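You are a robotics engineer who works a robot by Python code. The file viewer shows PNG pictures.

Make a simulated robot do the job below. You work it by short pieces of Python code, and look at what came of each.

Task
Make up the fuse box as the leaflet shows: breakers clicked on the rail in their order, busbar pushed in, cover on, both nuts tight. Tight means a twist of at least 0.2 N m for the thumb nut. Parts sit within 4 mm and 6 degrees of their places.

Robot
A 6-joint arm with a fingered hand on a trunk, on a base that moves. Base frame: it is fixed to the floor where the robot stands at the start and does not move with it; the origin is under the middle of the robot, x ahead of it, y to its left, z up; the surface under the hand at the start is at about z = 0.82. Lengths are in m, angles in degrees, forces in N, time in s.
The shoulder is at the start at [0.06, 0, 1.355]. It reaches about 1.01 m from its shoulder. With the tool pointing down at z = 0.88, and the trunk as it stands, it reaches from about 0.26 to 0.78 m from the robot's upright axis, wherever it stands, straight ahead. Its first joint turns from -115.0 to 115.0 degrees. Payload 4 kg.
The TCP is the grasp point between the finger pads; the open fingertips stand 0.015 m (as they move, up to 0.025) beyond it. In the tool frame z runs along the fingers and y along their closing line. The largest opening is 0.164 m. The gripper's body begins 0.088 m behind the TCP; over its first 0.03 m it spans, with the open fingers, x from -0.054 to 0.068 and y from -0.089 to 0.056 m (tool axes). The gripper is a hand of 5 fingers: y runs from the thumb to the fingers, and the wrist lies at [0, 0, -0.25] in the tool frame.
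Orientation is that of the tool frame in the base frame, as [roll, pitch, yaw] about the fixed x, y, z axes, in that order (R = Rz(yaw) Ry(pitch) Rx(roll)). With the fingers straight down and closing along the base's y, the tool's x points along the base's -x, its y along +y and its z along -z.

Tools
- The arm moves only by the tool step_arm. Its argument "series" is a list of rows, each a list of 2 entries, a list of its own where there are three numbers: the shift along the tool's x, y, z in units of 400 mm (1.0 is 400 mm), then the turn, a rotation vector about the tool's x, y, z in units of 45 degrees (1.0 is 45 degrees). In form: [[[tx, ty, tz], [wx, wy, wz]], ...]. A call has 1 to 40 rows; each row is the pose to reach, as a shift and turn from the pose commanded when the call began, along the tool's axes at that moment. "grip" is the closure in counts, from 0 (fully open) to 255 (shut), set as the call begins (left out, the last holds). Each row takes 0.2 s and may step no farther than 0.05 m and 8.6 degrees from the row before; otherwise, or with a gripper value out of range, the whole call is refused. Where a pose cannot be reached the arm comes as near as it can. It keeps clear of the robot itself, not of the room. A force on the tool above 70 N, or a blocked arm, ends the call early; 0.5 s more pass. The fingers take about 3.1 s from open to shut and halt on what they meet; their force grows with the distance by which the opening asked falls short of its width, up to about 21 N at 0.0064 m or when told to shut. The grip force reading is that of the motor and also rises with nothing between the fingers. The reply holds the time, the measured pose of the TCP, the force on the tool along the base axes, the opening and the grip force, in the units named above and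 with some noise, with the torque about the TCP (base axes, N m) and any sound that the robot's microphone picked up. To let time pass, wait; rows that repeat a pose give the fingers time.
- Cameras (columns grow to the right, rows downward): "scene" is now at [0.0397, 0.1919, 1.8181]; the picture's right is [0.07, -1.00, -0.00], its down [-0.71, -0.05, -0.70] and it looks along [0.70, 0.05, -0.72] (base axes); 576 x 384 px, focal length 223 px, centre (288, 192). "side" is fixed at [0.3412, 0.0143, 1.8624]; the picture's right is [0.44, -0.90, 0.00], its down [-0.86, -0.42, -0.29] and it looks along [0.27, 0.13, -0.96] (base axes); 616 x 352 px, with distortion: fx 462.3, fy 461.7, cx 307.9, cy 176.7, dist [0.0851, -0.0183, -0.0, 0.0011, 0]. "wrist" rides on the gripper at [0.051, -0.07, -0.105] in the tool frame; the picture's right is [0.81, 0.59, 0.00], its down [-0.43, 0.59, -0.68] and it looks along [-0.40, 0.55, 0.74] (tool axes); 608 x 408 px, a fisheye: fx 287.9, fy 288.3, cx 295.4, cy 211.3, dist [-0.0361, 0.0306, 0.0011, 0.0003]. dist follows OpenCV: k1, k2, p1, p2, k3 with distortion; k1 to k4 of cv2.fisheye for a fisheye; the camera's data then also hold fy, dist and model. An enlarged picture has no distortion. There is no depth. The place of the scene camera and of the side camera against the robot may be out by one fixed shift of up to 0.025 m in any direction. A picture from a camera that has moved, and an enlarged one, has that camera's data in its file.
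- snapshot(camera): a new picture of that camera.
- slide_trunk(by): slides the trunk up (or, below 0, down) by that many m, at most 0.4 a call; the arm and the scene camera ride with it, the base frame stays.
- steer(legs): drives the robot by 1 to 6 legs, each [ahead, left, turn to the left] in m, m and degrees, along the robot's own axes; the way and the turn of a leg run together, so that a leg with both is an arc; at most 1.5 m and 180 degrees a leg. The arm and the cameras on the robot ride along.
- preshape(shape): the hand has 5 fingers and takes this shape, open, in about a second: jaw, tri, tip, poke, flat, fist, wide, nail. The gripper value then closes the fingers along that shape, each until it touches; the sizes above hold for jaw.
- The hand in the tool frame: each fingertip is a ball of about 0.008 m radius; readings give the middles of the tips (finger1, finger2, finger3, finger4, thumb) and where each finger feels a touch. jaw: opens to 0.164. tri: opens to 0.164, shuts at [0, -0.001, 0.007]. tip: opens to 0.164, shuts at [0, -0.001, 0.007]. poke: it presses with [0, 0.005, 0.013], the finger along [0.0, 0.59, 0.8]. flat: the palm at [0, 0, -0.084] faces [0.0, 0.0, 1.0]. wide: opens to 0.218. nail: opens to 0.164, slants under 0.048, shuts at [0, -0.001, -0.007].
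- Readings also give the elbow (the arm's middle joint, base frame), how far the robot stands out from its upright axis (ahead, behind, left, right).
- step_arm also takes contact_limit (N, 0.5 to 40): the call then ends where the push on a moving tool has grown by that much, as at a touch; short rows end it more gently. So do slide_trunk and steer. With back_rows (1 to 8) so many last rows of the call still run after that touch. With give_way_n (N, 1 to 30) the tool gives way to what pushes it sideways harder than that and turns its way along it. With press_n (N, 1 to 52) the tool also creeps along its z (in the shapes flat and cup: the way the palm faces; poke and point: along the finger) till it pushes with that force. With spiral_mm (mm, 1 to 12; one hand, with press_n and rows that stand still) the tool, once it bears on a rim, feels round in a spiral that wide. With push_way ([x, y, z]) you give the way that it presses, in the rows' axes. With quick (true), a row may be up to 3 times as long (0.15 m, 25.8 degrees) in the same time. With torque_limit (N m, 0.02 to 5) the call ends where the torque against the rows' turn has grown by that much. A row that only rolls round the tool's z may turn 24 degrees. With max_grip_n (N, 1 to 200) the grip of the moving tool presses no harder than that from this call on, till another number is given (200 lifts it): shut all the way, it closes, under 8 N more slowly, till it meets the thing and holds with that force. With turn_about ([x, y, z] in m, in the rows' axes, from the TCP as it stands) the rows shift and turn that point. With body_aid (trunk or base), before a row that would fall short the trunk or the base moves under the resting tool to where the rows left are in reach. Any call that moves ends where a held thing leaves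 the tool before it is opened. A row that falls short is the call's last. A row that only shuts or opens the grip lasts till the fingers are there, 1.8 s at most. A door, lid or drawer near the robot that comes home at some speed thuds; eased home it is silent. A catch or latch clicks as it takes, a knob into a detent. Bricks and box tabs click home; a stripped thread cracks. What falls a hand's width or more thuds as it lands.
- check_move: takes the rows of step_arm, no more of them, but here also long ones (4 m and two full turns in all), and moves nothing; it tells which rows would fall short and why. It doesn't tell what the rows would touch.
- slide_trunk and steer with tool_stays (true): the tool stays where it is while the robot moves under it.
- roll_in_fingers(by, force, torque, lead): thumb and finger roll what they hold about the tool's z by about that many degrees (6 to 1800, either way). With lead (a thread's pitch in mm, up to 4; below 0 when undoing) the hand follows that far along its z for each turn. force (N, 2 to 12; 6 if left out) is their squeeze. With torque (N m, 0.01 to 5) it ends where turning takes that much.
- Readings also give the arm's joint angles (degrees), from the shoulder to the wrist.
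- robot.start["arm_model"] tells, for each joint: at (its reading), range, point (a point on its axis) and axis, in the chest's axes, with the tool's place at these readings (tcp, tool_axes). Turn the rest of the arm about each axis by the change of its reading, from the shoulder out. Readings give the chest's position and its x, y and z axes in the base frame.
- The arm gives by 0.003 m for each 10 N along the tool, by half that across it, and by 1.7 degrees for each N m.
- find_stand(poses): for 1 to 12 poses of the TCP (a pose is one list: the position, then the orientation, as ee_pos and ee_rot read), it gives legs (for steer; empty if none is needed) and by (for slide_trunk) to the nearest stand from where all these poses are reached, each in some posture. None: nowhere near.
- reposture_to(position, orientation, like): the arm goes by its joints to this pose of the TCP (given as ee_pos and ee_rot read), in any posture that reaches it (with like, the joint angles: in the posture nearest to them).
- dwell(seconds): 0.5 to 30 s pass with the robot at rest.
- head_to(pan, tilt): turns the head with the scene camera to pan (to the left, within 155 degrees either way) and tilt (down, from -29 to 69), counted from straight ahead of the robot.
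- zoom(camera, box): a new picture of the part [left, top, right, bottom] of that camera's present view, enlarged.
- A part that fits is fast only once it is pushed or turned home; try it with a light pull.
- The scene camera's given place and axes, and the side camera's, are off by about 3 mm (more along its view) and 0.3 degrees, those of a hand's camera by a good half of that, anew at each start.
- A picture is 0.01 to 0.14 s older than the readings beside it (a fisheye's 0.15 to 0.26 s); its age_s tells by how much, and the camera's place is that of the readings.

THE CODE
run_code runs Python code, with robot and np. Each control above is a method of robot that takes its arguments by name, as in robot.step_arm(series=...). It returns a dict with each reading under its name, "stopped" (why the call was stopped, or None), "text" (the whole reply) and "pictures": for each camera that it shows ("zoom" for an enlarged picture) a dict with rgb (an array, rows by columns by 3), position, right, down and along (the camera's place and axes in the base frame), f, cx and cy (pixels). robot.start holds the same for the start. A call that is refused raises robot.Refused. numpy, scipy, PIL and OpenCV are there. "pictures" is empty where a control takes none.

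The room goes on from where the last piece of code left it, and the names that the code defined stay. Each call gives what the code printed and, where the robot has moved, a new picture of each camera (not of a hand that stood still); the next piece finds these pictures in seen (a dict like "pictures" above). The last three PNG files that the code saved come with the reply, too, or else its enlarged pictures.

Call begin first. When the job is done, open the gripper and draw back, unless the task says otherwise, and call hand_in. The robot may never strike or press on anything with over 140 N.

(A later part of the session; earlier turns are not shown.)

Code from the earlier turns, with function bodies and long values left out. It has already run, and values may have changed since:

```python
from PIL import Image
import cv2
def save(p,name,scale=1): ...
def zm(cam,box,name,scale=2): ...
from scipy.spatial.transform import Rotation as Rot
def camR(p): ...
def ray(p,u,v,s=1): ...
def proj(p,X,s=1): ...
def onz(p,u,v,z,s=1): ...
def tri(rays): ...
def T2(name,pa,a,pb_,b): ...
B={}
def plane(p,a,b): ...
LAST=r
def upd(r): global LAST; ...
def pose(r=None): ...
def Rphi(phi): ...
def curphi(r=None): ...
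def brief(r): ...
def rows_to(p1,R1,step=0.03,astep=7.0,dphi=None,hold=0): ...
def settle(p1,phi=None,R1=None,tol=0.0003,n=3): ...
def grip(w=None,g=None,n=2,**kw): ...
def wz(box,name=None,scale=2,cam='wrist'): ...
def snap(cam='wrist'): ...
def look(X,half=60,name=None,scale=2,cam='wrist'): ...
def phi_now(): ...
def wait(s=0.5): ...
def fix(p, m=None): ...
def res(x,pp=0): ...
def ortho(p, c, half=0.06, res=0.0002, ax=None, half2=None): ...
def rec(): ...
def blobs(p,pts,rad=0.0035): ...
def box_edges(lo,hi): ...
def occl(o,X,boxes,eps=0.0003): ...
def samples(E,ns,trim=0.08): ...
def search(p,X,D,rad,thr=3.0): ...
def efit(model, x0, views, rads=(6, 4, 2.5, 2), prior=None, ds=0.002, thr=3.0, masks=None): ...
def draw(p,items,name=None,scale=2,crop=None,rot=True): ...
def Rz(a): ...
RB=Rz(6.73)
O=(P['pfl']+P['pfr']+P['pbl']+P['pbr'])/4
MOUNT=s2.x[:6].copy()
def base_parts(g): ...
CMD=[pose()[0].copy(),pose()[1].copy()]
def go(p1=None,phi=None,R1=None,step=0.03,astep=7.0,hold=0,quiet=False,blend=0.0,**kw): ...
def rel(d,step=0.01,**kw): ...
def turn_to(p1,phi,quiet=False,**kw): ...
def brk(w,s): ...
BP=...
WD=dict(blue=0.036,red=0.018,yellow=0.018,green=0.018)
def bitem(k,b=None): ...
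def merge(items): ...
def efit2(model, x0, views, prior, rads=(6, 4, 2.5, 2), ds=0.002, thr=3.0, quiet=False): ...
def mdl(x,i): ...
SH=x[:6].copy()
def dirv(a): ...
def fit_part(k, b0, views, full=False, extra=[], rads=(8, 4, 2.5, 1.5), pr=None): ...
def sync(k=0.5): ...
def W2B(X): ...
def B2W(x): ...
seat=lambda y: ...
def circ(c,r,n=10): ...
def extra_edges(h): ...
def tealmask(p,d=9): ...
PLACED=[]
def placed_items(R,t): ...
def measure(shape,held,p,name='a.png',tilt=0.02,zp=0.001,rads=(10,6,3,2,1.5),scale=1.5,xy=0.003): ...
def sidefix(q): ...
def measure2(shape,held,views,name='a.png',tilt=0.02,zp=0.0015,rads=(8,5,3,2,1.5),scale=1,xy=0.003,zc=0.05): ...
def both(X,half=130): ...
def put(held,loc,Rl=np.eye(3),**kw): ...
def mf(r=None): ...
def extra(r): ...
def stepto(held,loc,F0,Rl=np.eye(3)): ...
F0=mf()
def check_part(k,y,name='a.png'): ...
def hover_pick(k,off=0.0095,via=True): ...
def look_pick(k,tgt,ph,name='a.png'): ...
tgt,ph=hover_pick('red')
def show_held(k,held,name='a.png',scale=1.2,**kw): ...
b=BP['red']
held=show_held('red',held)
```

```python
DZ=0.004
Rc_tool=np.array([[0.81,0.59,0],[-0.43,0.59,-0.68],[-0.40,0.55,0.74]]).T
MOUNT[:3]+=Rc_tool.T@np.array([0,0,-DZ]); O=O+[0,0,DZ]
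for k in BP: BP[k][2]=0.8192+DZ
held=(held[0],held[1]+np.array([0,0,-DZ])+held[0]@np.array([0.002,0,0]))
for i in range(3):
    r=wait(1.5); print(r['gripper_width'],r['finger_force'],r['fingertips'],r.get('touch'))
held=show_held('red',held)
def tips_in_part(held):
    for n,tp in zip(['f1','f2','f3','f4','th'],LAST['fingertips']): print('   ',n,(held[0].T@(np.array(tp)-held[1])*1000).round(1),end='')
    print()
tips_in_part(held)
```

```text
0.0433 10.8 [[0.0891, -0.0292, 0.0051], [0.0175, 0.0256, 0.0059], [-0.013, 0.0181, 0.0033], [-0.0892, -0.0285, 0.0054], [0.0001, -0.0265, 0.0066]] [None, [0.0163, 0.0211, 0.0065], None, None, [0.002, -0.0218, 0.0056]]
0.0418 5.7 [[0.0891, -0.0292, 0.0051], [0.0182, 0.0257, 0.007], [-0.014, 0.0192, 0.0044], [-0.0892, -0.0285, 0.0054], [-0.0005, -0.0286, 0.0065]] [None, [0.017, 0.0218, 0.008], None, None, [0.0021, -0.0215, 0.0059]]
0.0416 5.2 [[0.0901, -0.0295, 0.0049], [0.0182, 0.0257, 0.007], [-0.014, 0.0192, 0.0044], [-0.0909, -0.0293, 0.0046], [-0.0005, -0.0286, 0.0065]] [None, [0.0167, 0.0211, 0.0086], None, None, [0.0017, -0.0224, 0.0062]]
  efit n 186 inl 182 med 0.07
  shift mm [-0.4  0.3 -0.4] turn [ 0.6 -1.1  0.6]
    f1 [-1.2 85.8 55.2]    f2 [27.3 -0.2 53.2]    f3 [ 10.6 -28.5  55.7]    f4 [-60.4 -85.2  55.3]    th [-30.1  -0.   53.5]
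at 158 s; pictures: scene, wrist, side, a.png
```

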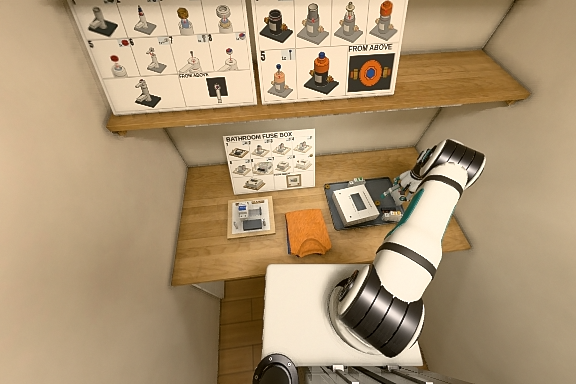

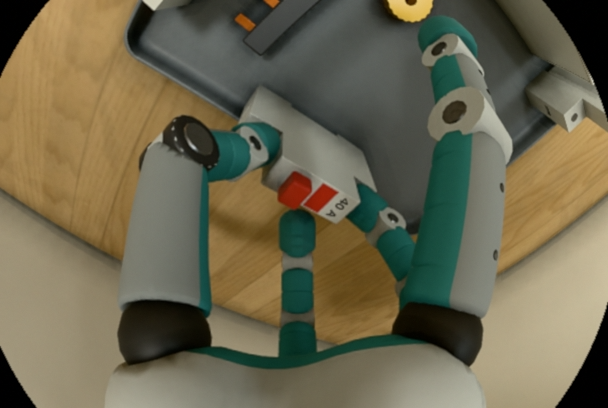

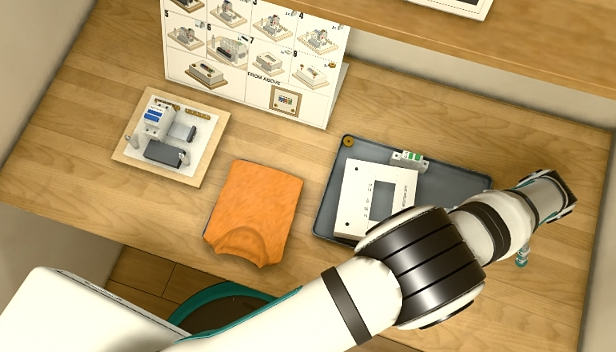

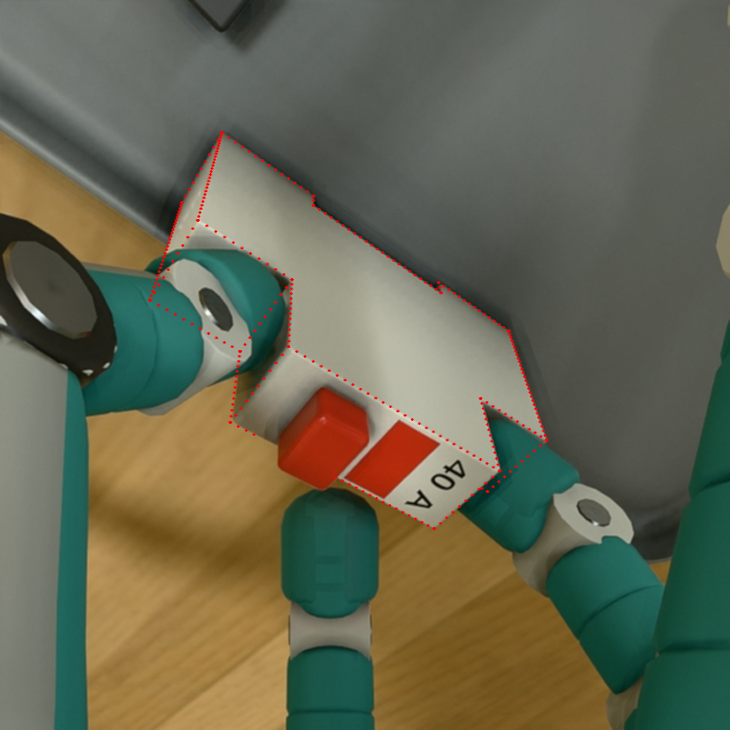

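```python
r=grip(g=198,n=5)
for i in range(2):
    r=wait(1.5); print(r['gripper_width'],r['finger_force'],r['fingertips'],r.get('touch'))
rel([0,0,0.004],step=0.002,hold=3); 
held=show_held('red',held); tips_in_part(held)
```

```text
t 159.7 pos [0.6821, -0.2616, 0.8832] rot [179.5, -0.1, 82.7] phi -7.3 F [0.2, 0.4, 1.1] T [-0.01, -0.02, -0.03] w 0.0403 ff 13.2 j7 -29.5 stop None | mean force: [-0.1, 0.07, 1.42] | touch: [-, [0.0163, 0.0211, 0.0063], -, -, [0.0025, -0.0215, 0.0061]]
  tips [[0.0894, -0.0282, 0.0048], [0.0176, 0.0258, 0.0078], [-0.0098, 0.013, 0.0005], [-0.0891, -0.0293, 0.0054], [-0.0003, -0.0263, 0.0058]]
0.0413 14.6 [[0.0894, -0.0282, 0.0048], [0.0168, 0.0267, 0.0059], [-0.0097, 0.0126, 0.0009], [-0.0891, -0.0293, 0.0054], [-0.0003, -0.0263, 0.0058]] [None, [0.0156, 0.0212, 0.0068], None, None, [0.0021, -0.0219, 0.0067]]
0.0413 14.9 [[0.0894, -0.0282, 0.0048], [0.0168, 0.0267, 0.0059], [-0.0097, 0.0126, 0.0009], [-0.0891, -0.0293, 0.0054], [-0.0003, -0.0263, 0.0058]] [None, [0.0158, 0.0215, 0.0068], None, None, [0.0023, -0.0216, 0.0057]]
t 163.9 pos [0.6813, -0.2614, 0.8875] rot [179.8, 0.0, 82.7] phi -7.3 F [0.5, 0.4, -0.6] T [-0.01, -0.02, -0.01] w 0.0407 ff 13.6 j7 -29.4 stop None | mean force: [0.06, -0.05, -0.7] | touch: [-, [0.016, 0.0203, 0.0066], -, -, [0.0018, -0.022, 0.0062]]
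     meas-cmd mm [-0.8  0.4  0.3] [-0.  -0.2  0.2]
  efit n 179 inl 169 med 0.22
  shift mm [-0.8 -0.8 -0.3] turn [ 0.7  0.1 -0.2]
    f1 [ 0.3 85.6 54.7]    f2 [28.6 -0.9 54.7]    f3 [  6.7 -21.4  59.8]    f4 [-58.7 -82.9  55.6]    th [-27.    0.1  54.5]
at 164 s; pictures: scene, wrist, side, a.png
```

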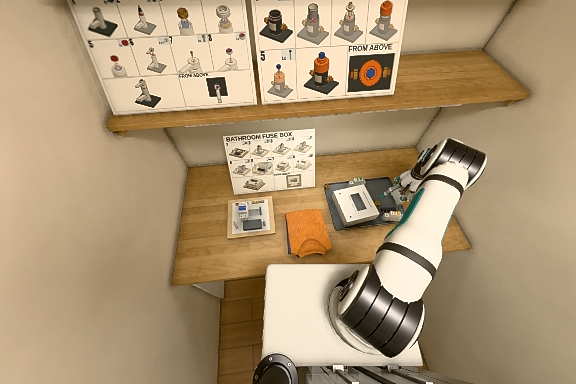

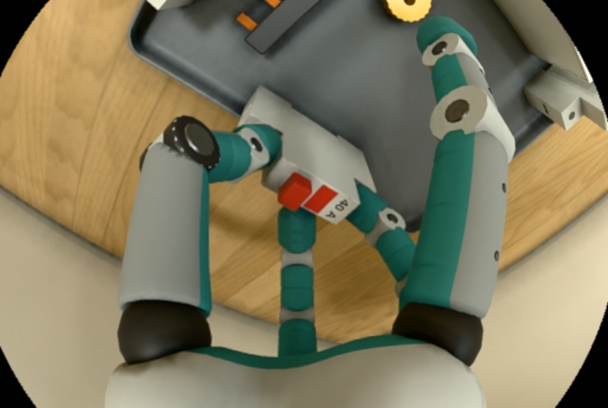

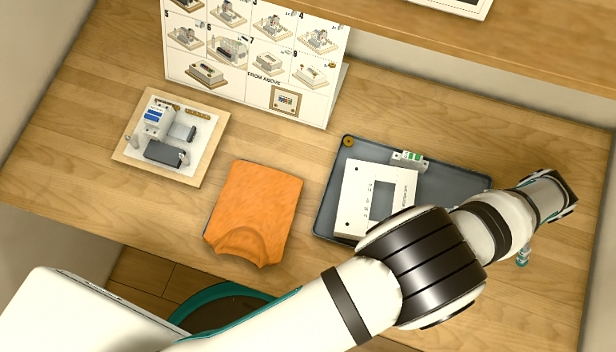

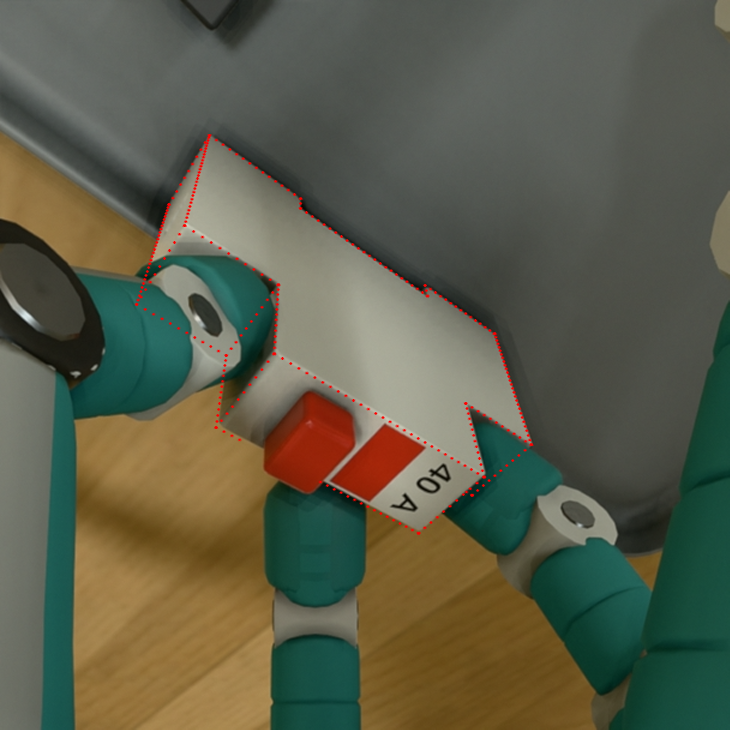

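```python
def carry_to_rail(k,held,y,zc=0.080):
    go([CMD[0][0],CMD[0][1],0.975],step=0.015,quiet=True)
    go([0.58,0.15,1.0],step=0.025,quiet=True)
    put(held,[0.012,y,zc+0.02],step=0.025,quiet=True)
    put(held,[0.012,y,zc],step=0.01,hold=1); print(sync(0.6))
carry_to_rail('red',held,-0.003)
loc,Rl,held=measure2(brk(WD['red'],SH),held,both(seat(0)+[0,0,0.06],140))
```

```text
t 175.1 pos [0.589, 0.4577, 0.9807] rot [179.2, 0.3, 78.2] phi -11.8 F [0.2, -0.6, -1.9] T [0.0, 0.02, -0.02] w 0.0406 ff 11.8 j7 50.4 stop None | touch: [-, [0.0162, 0.0211, 0.0077], -, -, [0.0016, -0.022, 0.0052]]
     meas-cmd mm [-2.4 -0.9 -0.1] [ 0.1 -0.3  0.4]
[-2.4 -1.1 -0.6]
  efit n 1891 inl 1785 med 0.26
  part in box frame mm [10.46 -2.62 81.14] rot [-0.49 -0.56 -0.23] base shifts [[1.0, -1.1, -0.1], [-0.1, -0.1, -0.0]]
at 176 s; pictures: scene, wrist, side, a.png
```

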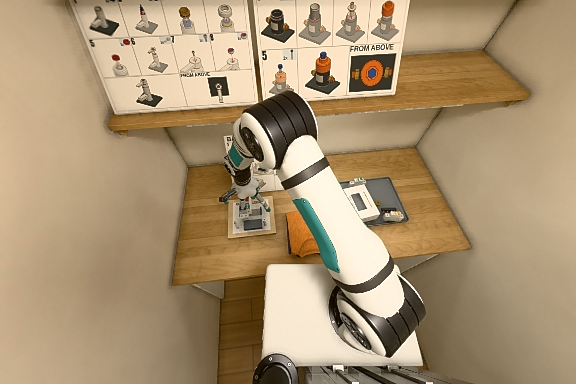

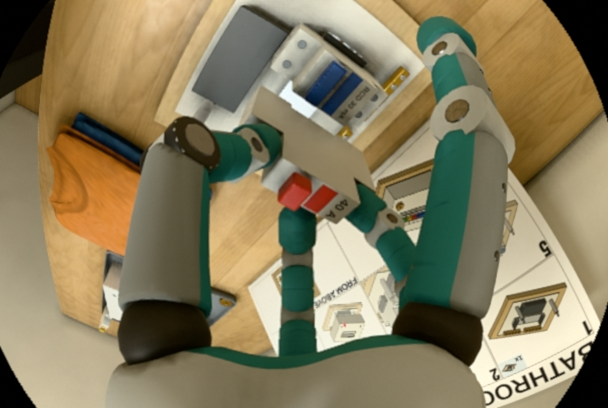

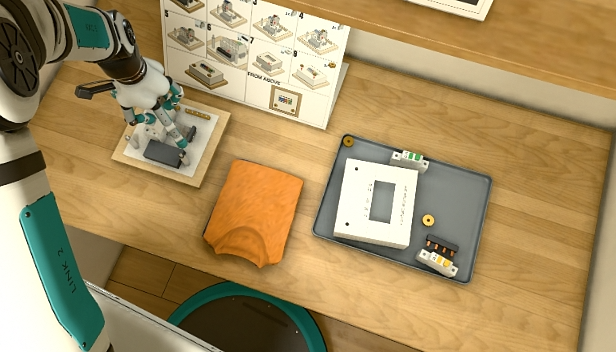

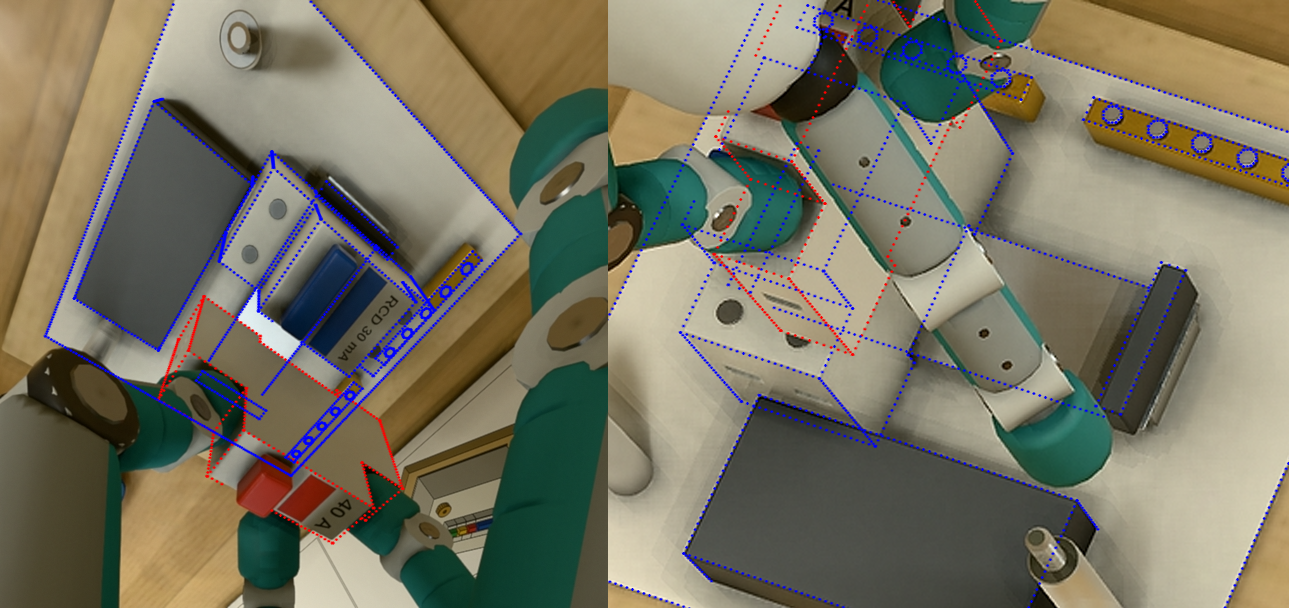

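```python
put(held,[0.012,-0.0025,0.028],step=0.005,contact_limit=3,quiet=True)
loc,Rl,held=measure2(brk(WD['red'],SH),held,both(seat(0)+[0,0,0.04],140),name=None)
put(held,[0.012,-0.0015,0.0105],step=0.004,contact_limit=3)
loc,Rl,held=measure2(brk(WD['red'],SH),held,both(seat(0)+[0,0,0.04],140))
tips_in_part(held)
```

```text
efit n 1504 inl 1424 med 0.26
  part in box frame mm [12.17 -2.69 28.71] rot [-0.03 -0.17  0.14] base shifts [[-0.6, 0.8, -0.7], [-0.1, -0.1, -0.0]]
t 180.2 pos [0.5918, 0.4603, 0.9085] rot [179.8, 0.1, 78.0] phi -12.0 F [0.7, 0.6, -0.6] T [-0.01, 0.03, -0.01] w 0.0406 ff 12.4 j7 49.1 stop None | touch: [-, [0.0161, 0.021, 0.0073], -, -, [0.0018, -0.0224, 0.0059]]
     meas-cmd mm [-0.2  1.4 -0.5] [ 0.  -0.6  0.1]
  efit n 1441 inl 1341 med 0.30
  part in box frame mm [11.88 -0.14  9.96] rot [ 0.29 -0.25  0.58] base shifts [[0.5, 0.7, 0.2], [-0.2, -0.1, -0.0]]
    f1 [ 1.9 83.3 53.3]    f2 [29.  -2.  51.8]    f3 [  8.5 -24.8  56.5]    f4 [-58.6 -84.6  54.6]    th [-26.2  -1.9  53.3]
at 181 s; pictures: scene, wrist, side, a.png
```

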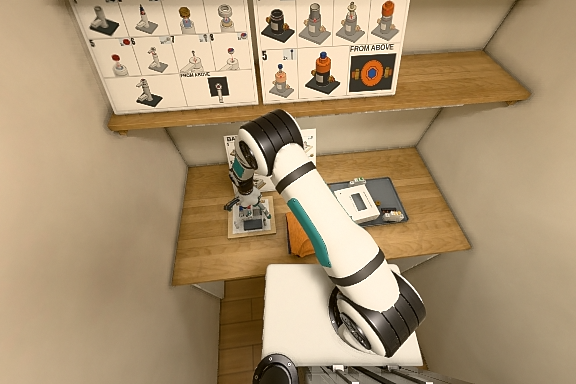

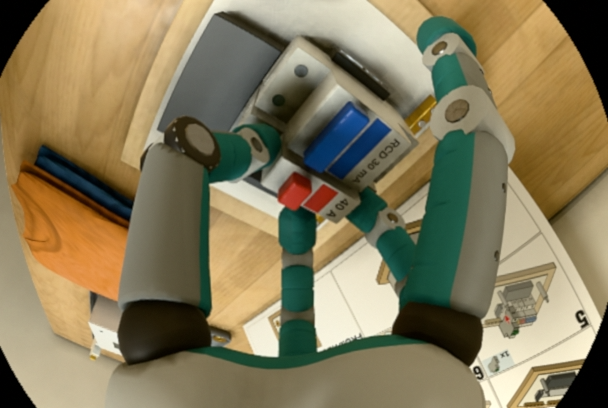

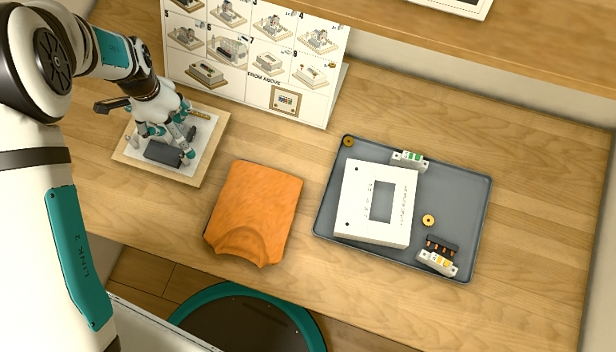

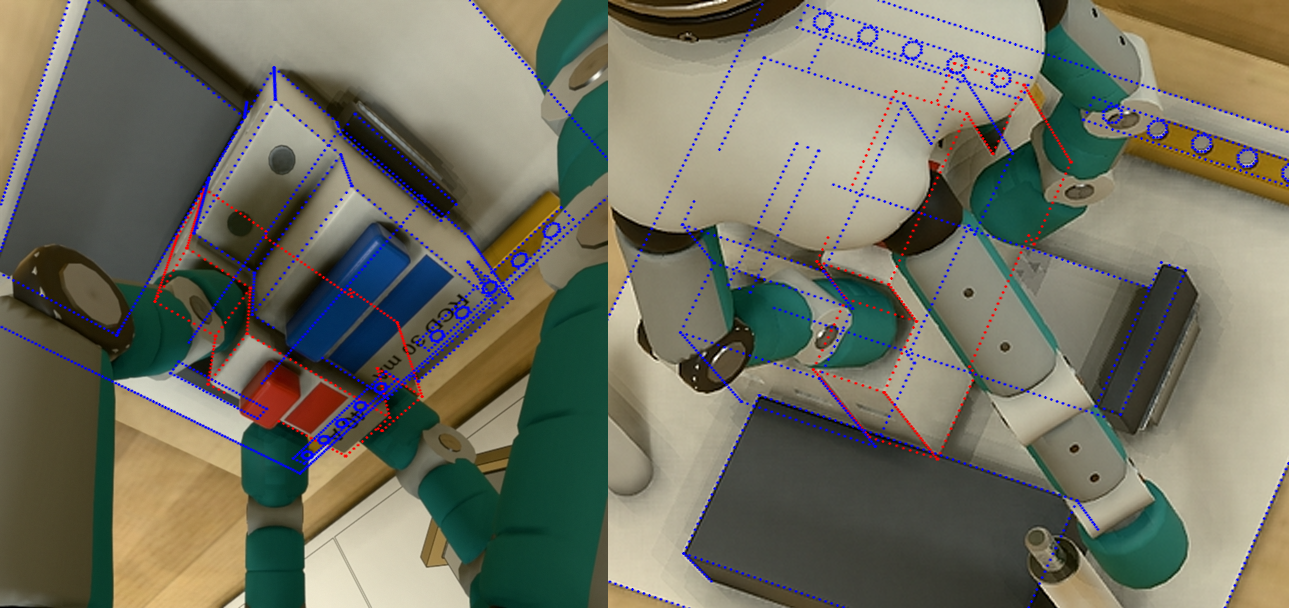

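```python
def feel_side(held,y0,F0,x=0.0118,z=0.010,n=8):
    for y in y0+0.0005*np.arange(n):
        F=stepto(held,[x,y,z],F0)
        if F[1]<-0.8: return y
    return None
def press_down(held,y,F0,x=0.0118,z0=0.0085,zmin=-0.004,fmax=13):
    snapped=False
    for z in np.arange(z0,zmin,-0.001):
        F=stepto(held,[x,y,z],F0)
        if 'heard' in LAST['text']: snapped=True
        if snapped or F[2]>fmax or (F[2]>3 and z>0.005): break
    return snapped,z
wait(1); F0=mf(); print(F0)
yc=feel_side(held,0.0,F0)
```

```text
[-0.22 -0.3  -0.89]
   [11.8  0.  10. ] F [ 0.2  0.1 -0.1] T [ 0.    0.01 -0.02] z 0.9082 w 0.0406 
   [11.8  0.5 10. ] F [ 0.5  0.2 -0. ] T [-0.02  0.02 -0.02] z 0.9094 w 0.0406 
   [11.8  1.  10. ] F [ 0.1  0.1 -0.1] T [-0.02 -0.02 -0.03] z 0.9094 w 0.0406 
   [11.8  1.5 10. ] F [ 0.1  0.3 -0.1] T [-0.03  0.   -0.01] z 0.9093 w 0.0406 
   [11.8  2.  10. ] F [ 0.6 -1.4  0.4] T [-0.01  0.02  0.03] z 0.9089 w 0.0404
at 187 s; pictures: scene, wrist, side
```

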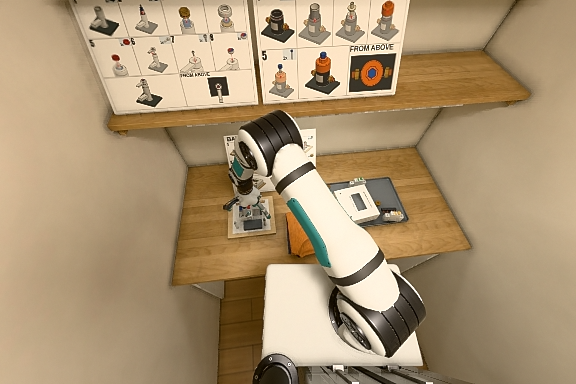

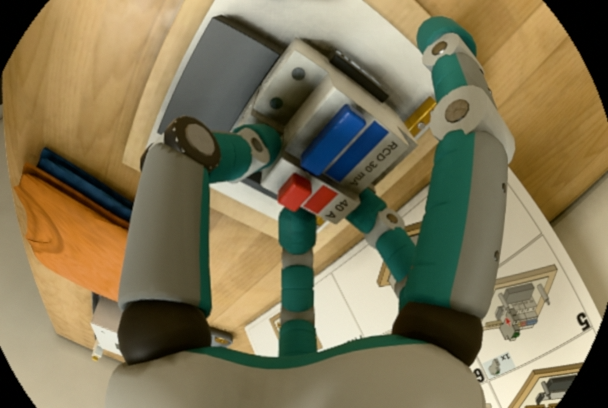

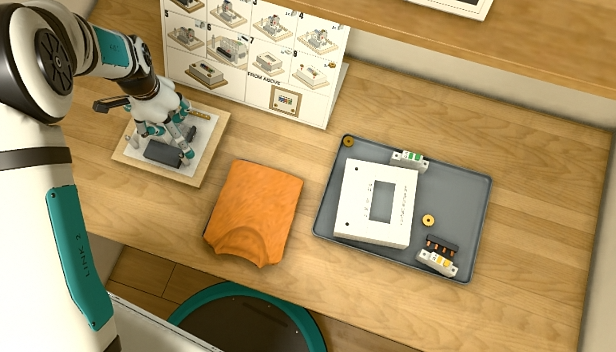

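```python
sn,z=press_down(held,0.0018,F0)
loc,Rl,_=measure2(brk(WD['red'],SH),held,both(seat(0)+[0,0,0.04],140),zp=0.003)
```

```text
[11.8  1.8  8.5] F [ 0.4 -0.9  0.2] T [0.01 0.04 0.04] z 0.9066 w 0.0404 
   [11.8  1.8  7.5] F [ 0.1 -0.7  0.2] T [-0.01 -0.01  0.03] z 0.9066 w 0.0404 
   [11.8  1.8  6.5] F [ 0.9 -0.3  0.3] T [-0.02  0.01  0.02] z 0.9057 w 0.0408 
   [11.8  1.8  5.5] F [ 0.9 -0.   0.2] T [ 0.03 -0.02  0.04] z 0.9032 w 0.0408 
   [11.8  1.8  4.5] F [ 1.  -0.  -0.2] T [-0.04 -0.06 -0.01] z 0.9028 w 0.0408 
   [11.8  1.8  3.5] F [ 0.8 -0.6  0.6] T [-0.03 -0.03 -0.01] z 0.9030 w 0.0408 
   [11.8  1.8  2.5] F [ 0.4 -2.3  0.9] T [-0.07 -0.05 -0.01] z 0.9012 w 0.0408 
   [11.8  1.8  1.5] F [ 2.3 -2.7  3.4] T [ 0.02 -0.04 -0.01] z 0.9011 w 0.0405 heard: snap
  efit n 1397 inl 1284 med 0.27
  part in box frame mm [12.26  0.37  2.65] rot [-0.16 -0.11  0.03] base shifts [[-0.4, 0.3, 0.1], [-0.2, -0.1, -0.0]]
at 197 s; pictures: scene, wrist, side, a.png
```

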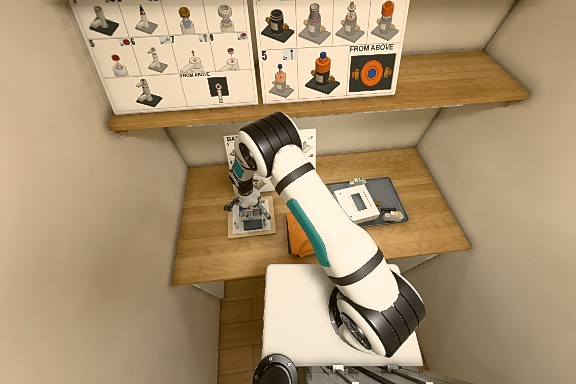

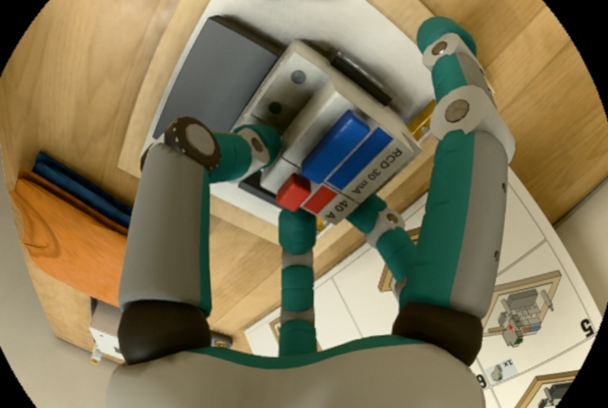

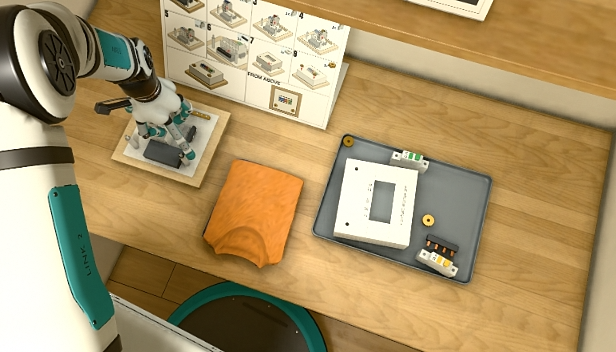

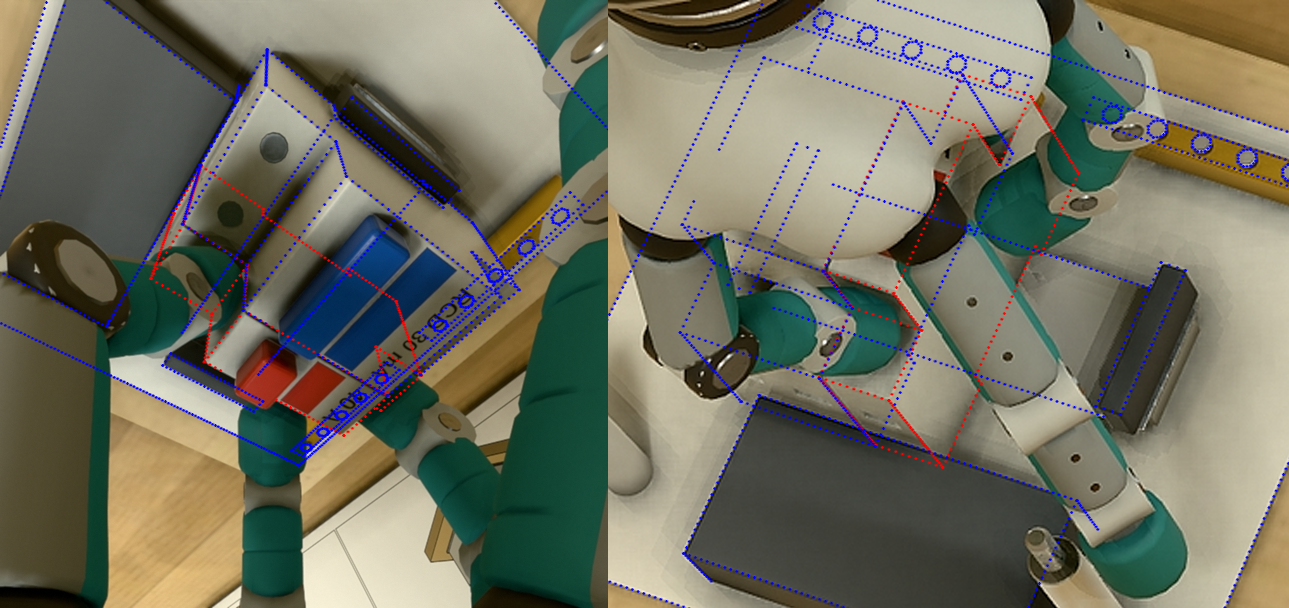

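```python
def pull_release(held,y,F0,x=0.012):
    for z in (0.003,0.0045,0.0055,0.0065):
        F=stepto(held,[x,y,z],F0)
        if F[2]<-2.5: break
    stepto(held,[x,y,0.0038],F0)
    grip(0.057,n=3); rel([0,0,0.03],step=0.006,contact_limit=4,quiet=True); rel([0,0,0.06],step=0.02,quiet=True)
pull_release(held,0.001,F0,0.0123)
check_part('red',0.0004,name=None); PLACED.append(('red',0.0004))
tgt,ph=hover_pick('yellow'); print(tgt,ph)
turn_to([0.56,0.15,1.0],25,quiet=True,grip=int(255*(1-0.062/0.164)))
turn_to([tgt[0],tgt[1],0.98],ph,quiet=True)
go(tgt+[0,0,0.035],step=0.015,quiet=True); wait(); print(sync(0.7))
R,t=look_pick('yellow',tgt,ph); print(LAST['joint angles'])
```

```text
[12.3  1.   3. ] F [ 1.  -1.1 -0.4] T [ 0.   -0.06 -0.02] z 0.9015 w 0.0405 
   [12.3  1.   4.5] F [ 0.7 -0.7 -3.1] T [-0.06  0.01 -0.01] z 0.9017 w 0.0406 
   [12.3  1.   3.8] F [ 0.9 -0.4 -1.2] T [-0.01  0.   -0.03] z 0.9019 w 0.0397 
t 202.7 pos [0.5918, 0.4611, 0.9017] rot [-179.6, 0.3, 77.7] phi -12.3 F [0.2, -0.7, 0.1] T [0.01, 0.02, 0.02] w 0.0572 ff 0.0 j7 48.9 stop None | mean force: [-0.07, -0.13, -0.17]
  tips [[0.1112, -0.0361, -0.0086], [0.0226, 0.0302, 0.0071], [-0.0221, 0.0299, 0.0061], [-0.1131, -0.0353, -0.0109], [0.0003, -0.0371, 0.0075]]
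  efit n 2296 inl 2112 med 0.26
  part in box frame mm [12.3   1.26  1.36] rot [0.75 0.19 0.66] base shifts [[-0.8, 1.5, -0.2], [-0.2, -0.1, -0.0]]
[ 0.5765 -0.202   0.8817] 67.92773279919437
[0.3 1.2 0.4]
  efit n 28 inl 28 med 0.36
yellow [ 0.5664 -0.1992  0.8232] [-0.0099 -0.0039 86.5604] was [ 0.5671 -0.2013  0.8232 85.9277]
[38.0, 57.9, 0.0, 94.8, 0.6, 27.3, -106.4]
at 214 s; pictures: scene, wrist, side, a.png
```

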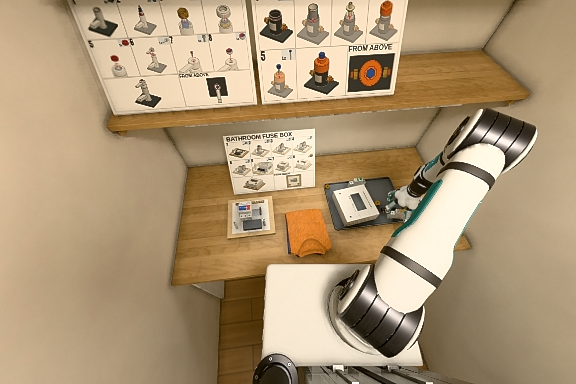

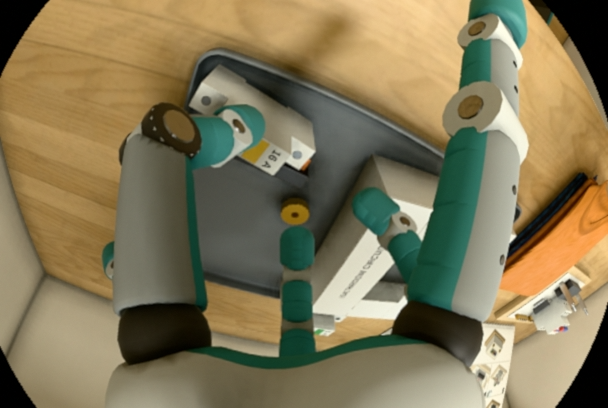

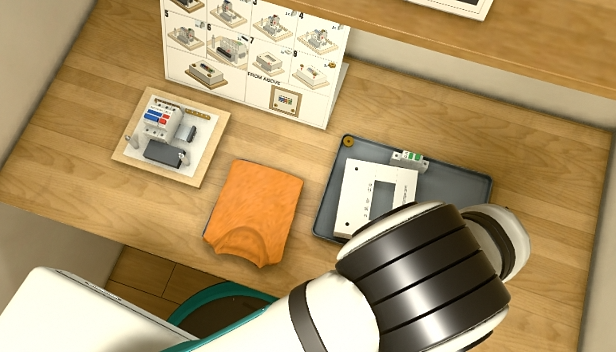

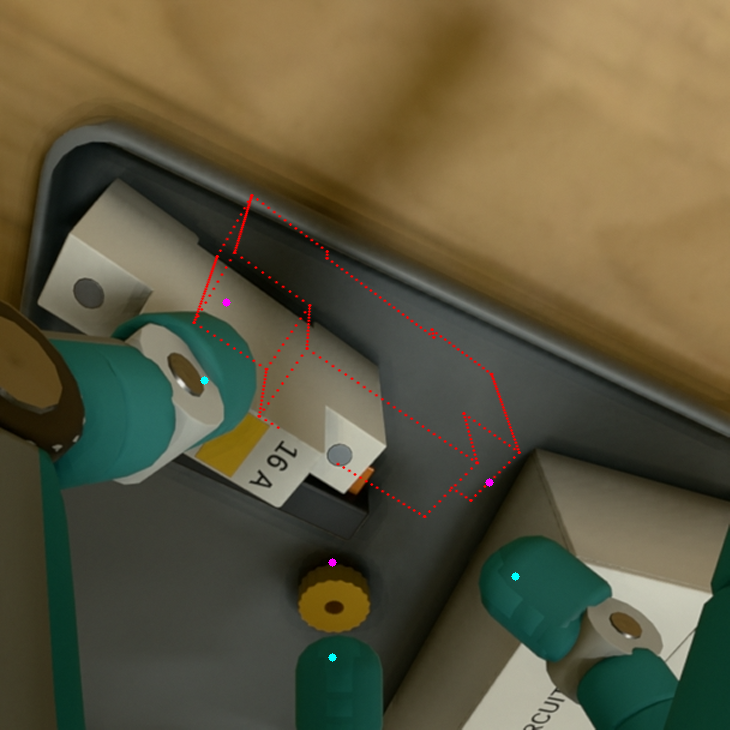

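```python
brief(LAST); print(CMD[0],LAST['robot x, y, heading'],LAST['chest position'])
p=fix(snap()); im=cv2.resize(p['rgb'],None,fx=2,fy=2,interpolation=cv2.INTER_CUBIC)
off=np.array([-0.003,-0.0215,0.005])
for n in ['nut2','cov3','cov3b','bus1','bus2','y_b','y_f','cov4','cov2']:
    u,v=proj(p,B[n]+off,2)[0]; cv2.circle(im,(int(u),int(v)),4,(255,0,0),-1); cv2.putText(im,n,(int(u)+5,int(v)),0,0.5,(255,0,0),1)
Image.fromarray(im).save('a.png')
q=wz([320,150,440,230],'b.png',1.5,cam='scene')
```

```text
t 213.7 pos [0.577, -0.2004, 0.9167] rot [179.7, 0.0, 157.9] phi 67.9 F [-0.9, -0.1, -1.0] T [-0.02, 0.02, 0.01] w 0.0616 ff 0.0 j7 -106.4 stop None | mean force: [-0.05, -0.61, -0.52]
[ 0.5768 -0.2012  0.917 ] [0.0867, 0.1321, 0.1] [0.0927, 0.1291, 1.354]
at 214 s; pictures: a.png, b.png
```

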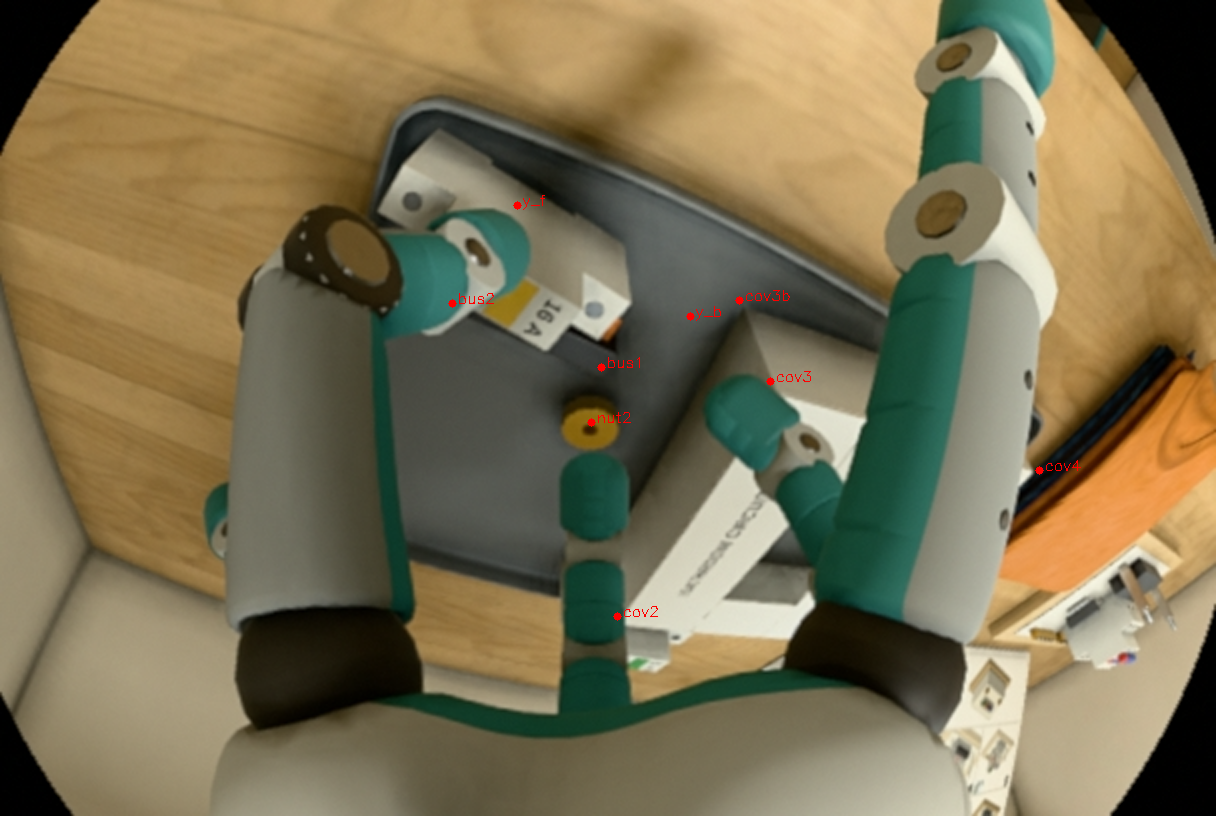

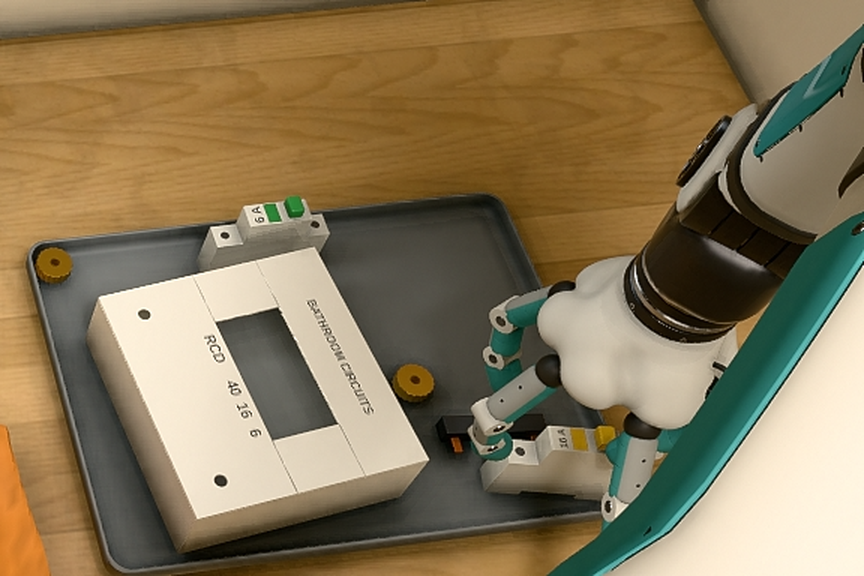

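```python
yf=onz(p,412,201,0.867,2); yb_=onz(p,593,309,0.867,2); print(yf,yb_,np.linalg.norm(yf-yb_))
c=(yf+yb_)/2; BP['yellow']=[c[0],c[1],0.8232,np.degrees(np.arctan2(*(yb_-yf)[1::-1]))]; print(BP['yellow'])
rel([0,0,0.015],step=0.005,contact_limit=3)
tgt,ph=hover_pick('yellow')
go(tgt+[0,0,0.045],phi=ph,step=0.008); wait(); print(sync(0.5))
R,t=look_pick('yellow',tgt,ph)
```

```text
[ 0.5789 -0.2635  0.867 ] [ 0.5845 -0.1964  0.867 ] 0.06732408606389455
[np.float64(0.5816967658707781), np.float64(-0.22996829249026435), 0.8232, np.float64(85.27471755171482)]
t 214.9 pos [0.5769, -0.2015, 0.9322] rot [179.7, 0.0, 157.8] phi 67.8 F [-0.3, 0.5, -0.6] T [-0.02, -0.01, 0.02] w 0.0616 ff 0.1 j7 -106.3 stop None | 
     meas-cmd mm [ 0.1 -0.3  0.2] [ 0.3 -0.1 -0.1]
t 216.2 pos [0.5917, -0.2305, 0.9264] rot [-179.9, -0.1, 157.4] phi 67.4 F [-0.4, -0.6, -0.7] T [-0.01, 0.02, -0.01] w 0.0616 ff 0.1 j7 -106.6 stop None | 
     meas-cmd mm [ 0.5  0.3 -0.3] [-0.1  0.1  0.1]
[ 0.3  1.2 -0.2]
  efit n 248 inl 241 med 0.22
yellow [ 0.5805 -0.2276  0.8229] [ 0.0623  0.0075 85.1438] was [ 0.5817 -0.23    0.8232 85.2747]
at 217 s; pictures: scene, wrist, side, a.png
```

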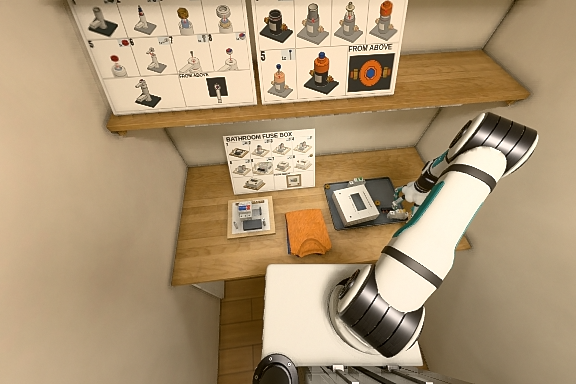

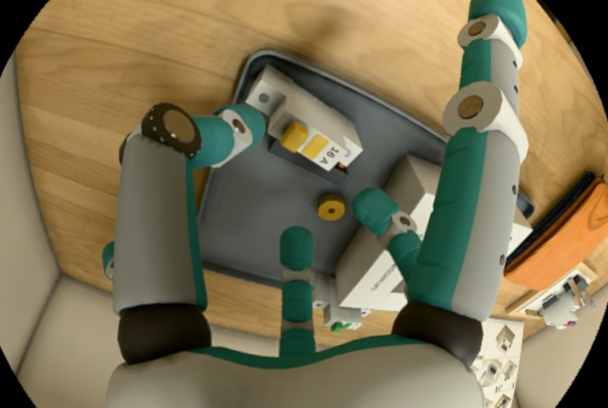

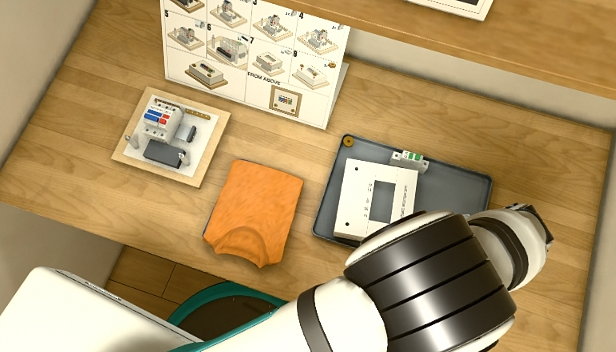

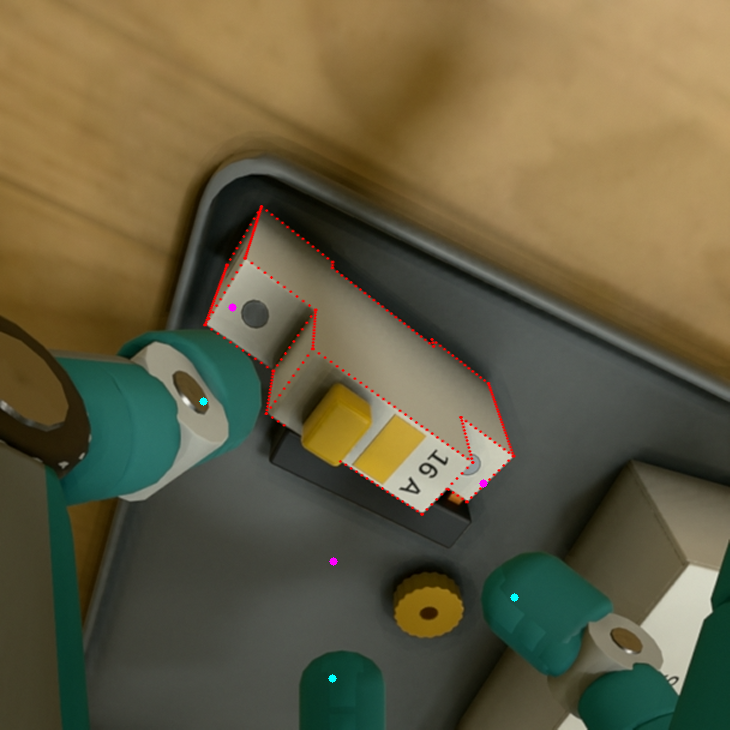

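```python
BP['yellow']=[t[0],t[1],0.8232,Rot.from_matrix(R).as_euler('xyz',degrees=True)[2]]
tgt,ph=hover_pick('yellow'); tgt[2]=0.8848
go(tgt+[0,0,0.03],phi=ph,step=0.01,quiet=True); go(tgt,step=0.005,contact_limit=3)
for w in (0.050,0.045,0.040): r=grip(w,n=3)
r=grip(g=198,n=5); wait(1.5)
b=BP['yellow']; held=(CMD[1].T@Rz(b[3]),CMD[1].T@(np.array(b[:3])-CMD[0]))
rel([0,0,0.004],step=0.002,hold=3)
held=show_held('yellow',held,name=None); held=show_held('yellow',held); tips_in_part(held)
```

```text
t 219.3 pos [0.5905, -0.2283, 0.8842] rot [-179.9, -0.1, 157.4] phi 67.4 F [0.4, -0.3, -0.2] T [0.03, -0.02, -0.01] w 0.0616 ff 0.1 j7 -106.4 stop None | 
     meas-cmd mm [ 0.6  0.1 -0.6] [-0.1  0.1  0.3]
t 220.6 pos [0.5906, -0.2284, 0.8847] rot [-179.9, 0.0, 157.4] phi 67.4 F [0.4, -0.3, 0.1] T [-0.02, -0.02, -0.01] w 0.0506 ff 0.1 j7 -106.4 stop None | mean force: [-0.15, -0.05, -0.06]
  tips [[0.1112, -0.0361, -0.0086], [0.0186, 0.0267, 0.0061], [-0.0183, 0.0273, 0.0068], [-0.1097, -0.0354, -0.008], [-0.0002, -0.0331, 0.0072]]
t 222.1 pos [0.5904, -0.228, 0.8845] rot [-179.9, 0.0, 157.4] phi 67.4 F [0.0, 0.4, 0.9] T [-0.03, 0.0, 0.01] w 0.0454 ff 3.0 j7 -106.4 stop None | mean force: [-0.3, 0.1, 0.1] | touch: [-, [0.0162, 0.0201, 0.0063], -, -, [0.0014, -0.023, 0.0065]]
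  tips [[0.098, -0.0319, 0.0012], [0.0171, 0.0241, 0.0054], [-0.0135, 0.0195, 0.0042], [-0.0988, -0.0314, 0.0013], [-0.0004, -0.0289, 0.0059]]
t 223.4 pos [0.5905, -0.2282, 0.8845] rot [-179.9, -0.1, 157.4] phi 67.4 F [0.7, 1.2, 0.7] T [0.03, 0.04, 0.02] w 0.042 ff 12.0 j7 -106.5 stop None | mean force: [-0.09, -0.06, 0.57] | touch: [-, [0.0146, 0.0206, 0.0057], -, -, [0.0019, -0.0218, 0.0052]]
  tips [[0.0959, -0.0309, 0.002], [0.0154, 0.0256, 0.0064], [-0.0105, 0.0126, 0.0007], [-0.089, -0.0292, 0.005], [0.0004, -0.0271, 0.0055]]
t 224.9 pos [0.591, -0.2297, 0.8851] rot [-179.9, 0.0, 157.3] phi 67.3 F [0.4, -0.9, 1.1] T [0.01, -0.05, -0.04] w 0.0399 ff 12.9 j7 -106.4 stop None | mean force: [0.12, -0.11, 0.81] | touch: [-, [0.0146, 0.0211, 0.007], -, -, [0.0022, -0.0217, 0.0066]]
  tips [[0.0947, -0.0308, 0.0034], [0.0175, 0.0257, 0.007], [-0.0086, 0.0115, 0.002], [-0.089, -0.0292, 0.005], [0.0004, -0.0271, 0.0055]]
t 228.0 pos [0.5897, -0.2287, 0.8885] rot [-179.9, 0.0, 157.4] phi 67.4 F [0.4, 0.1, -1.1] T [-0.02, 0.01, 0.0] w 0.0406 ff 12.7 j7 -106.4 stop None | mean force: [-0.06, 0.1, -0.8] | touch: [-, [0.0153, 0.0196, 0.0069], -, -, [0.0017, -0.0221, 0.0055]]
     meas-cmd mm [-0.2 -0.3 -0.3] [-0.1  0.   0.3]
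  efit n 149 inl 132 med 0.25
  shift mm [ 0.3 -1.1  0.4] turn [ 1.  -2.3  1.7]
  efit n 177 inl 168 med 0.22
  shift mm [ 2.5 -0.1 -0.3] turn [ 0.1  2.8 -0.9]
    f1 [-1.6 91.2 56.3]    f2 [27.   1.3 54.6]    f3 [  6.5 -22.5  60.4]    f4 [-59.2 -83.2  57.5]    th [-28.5   0.7  55.7]
at 229 s; pictures: scene, wrist, side, a.png
```

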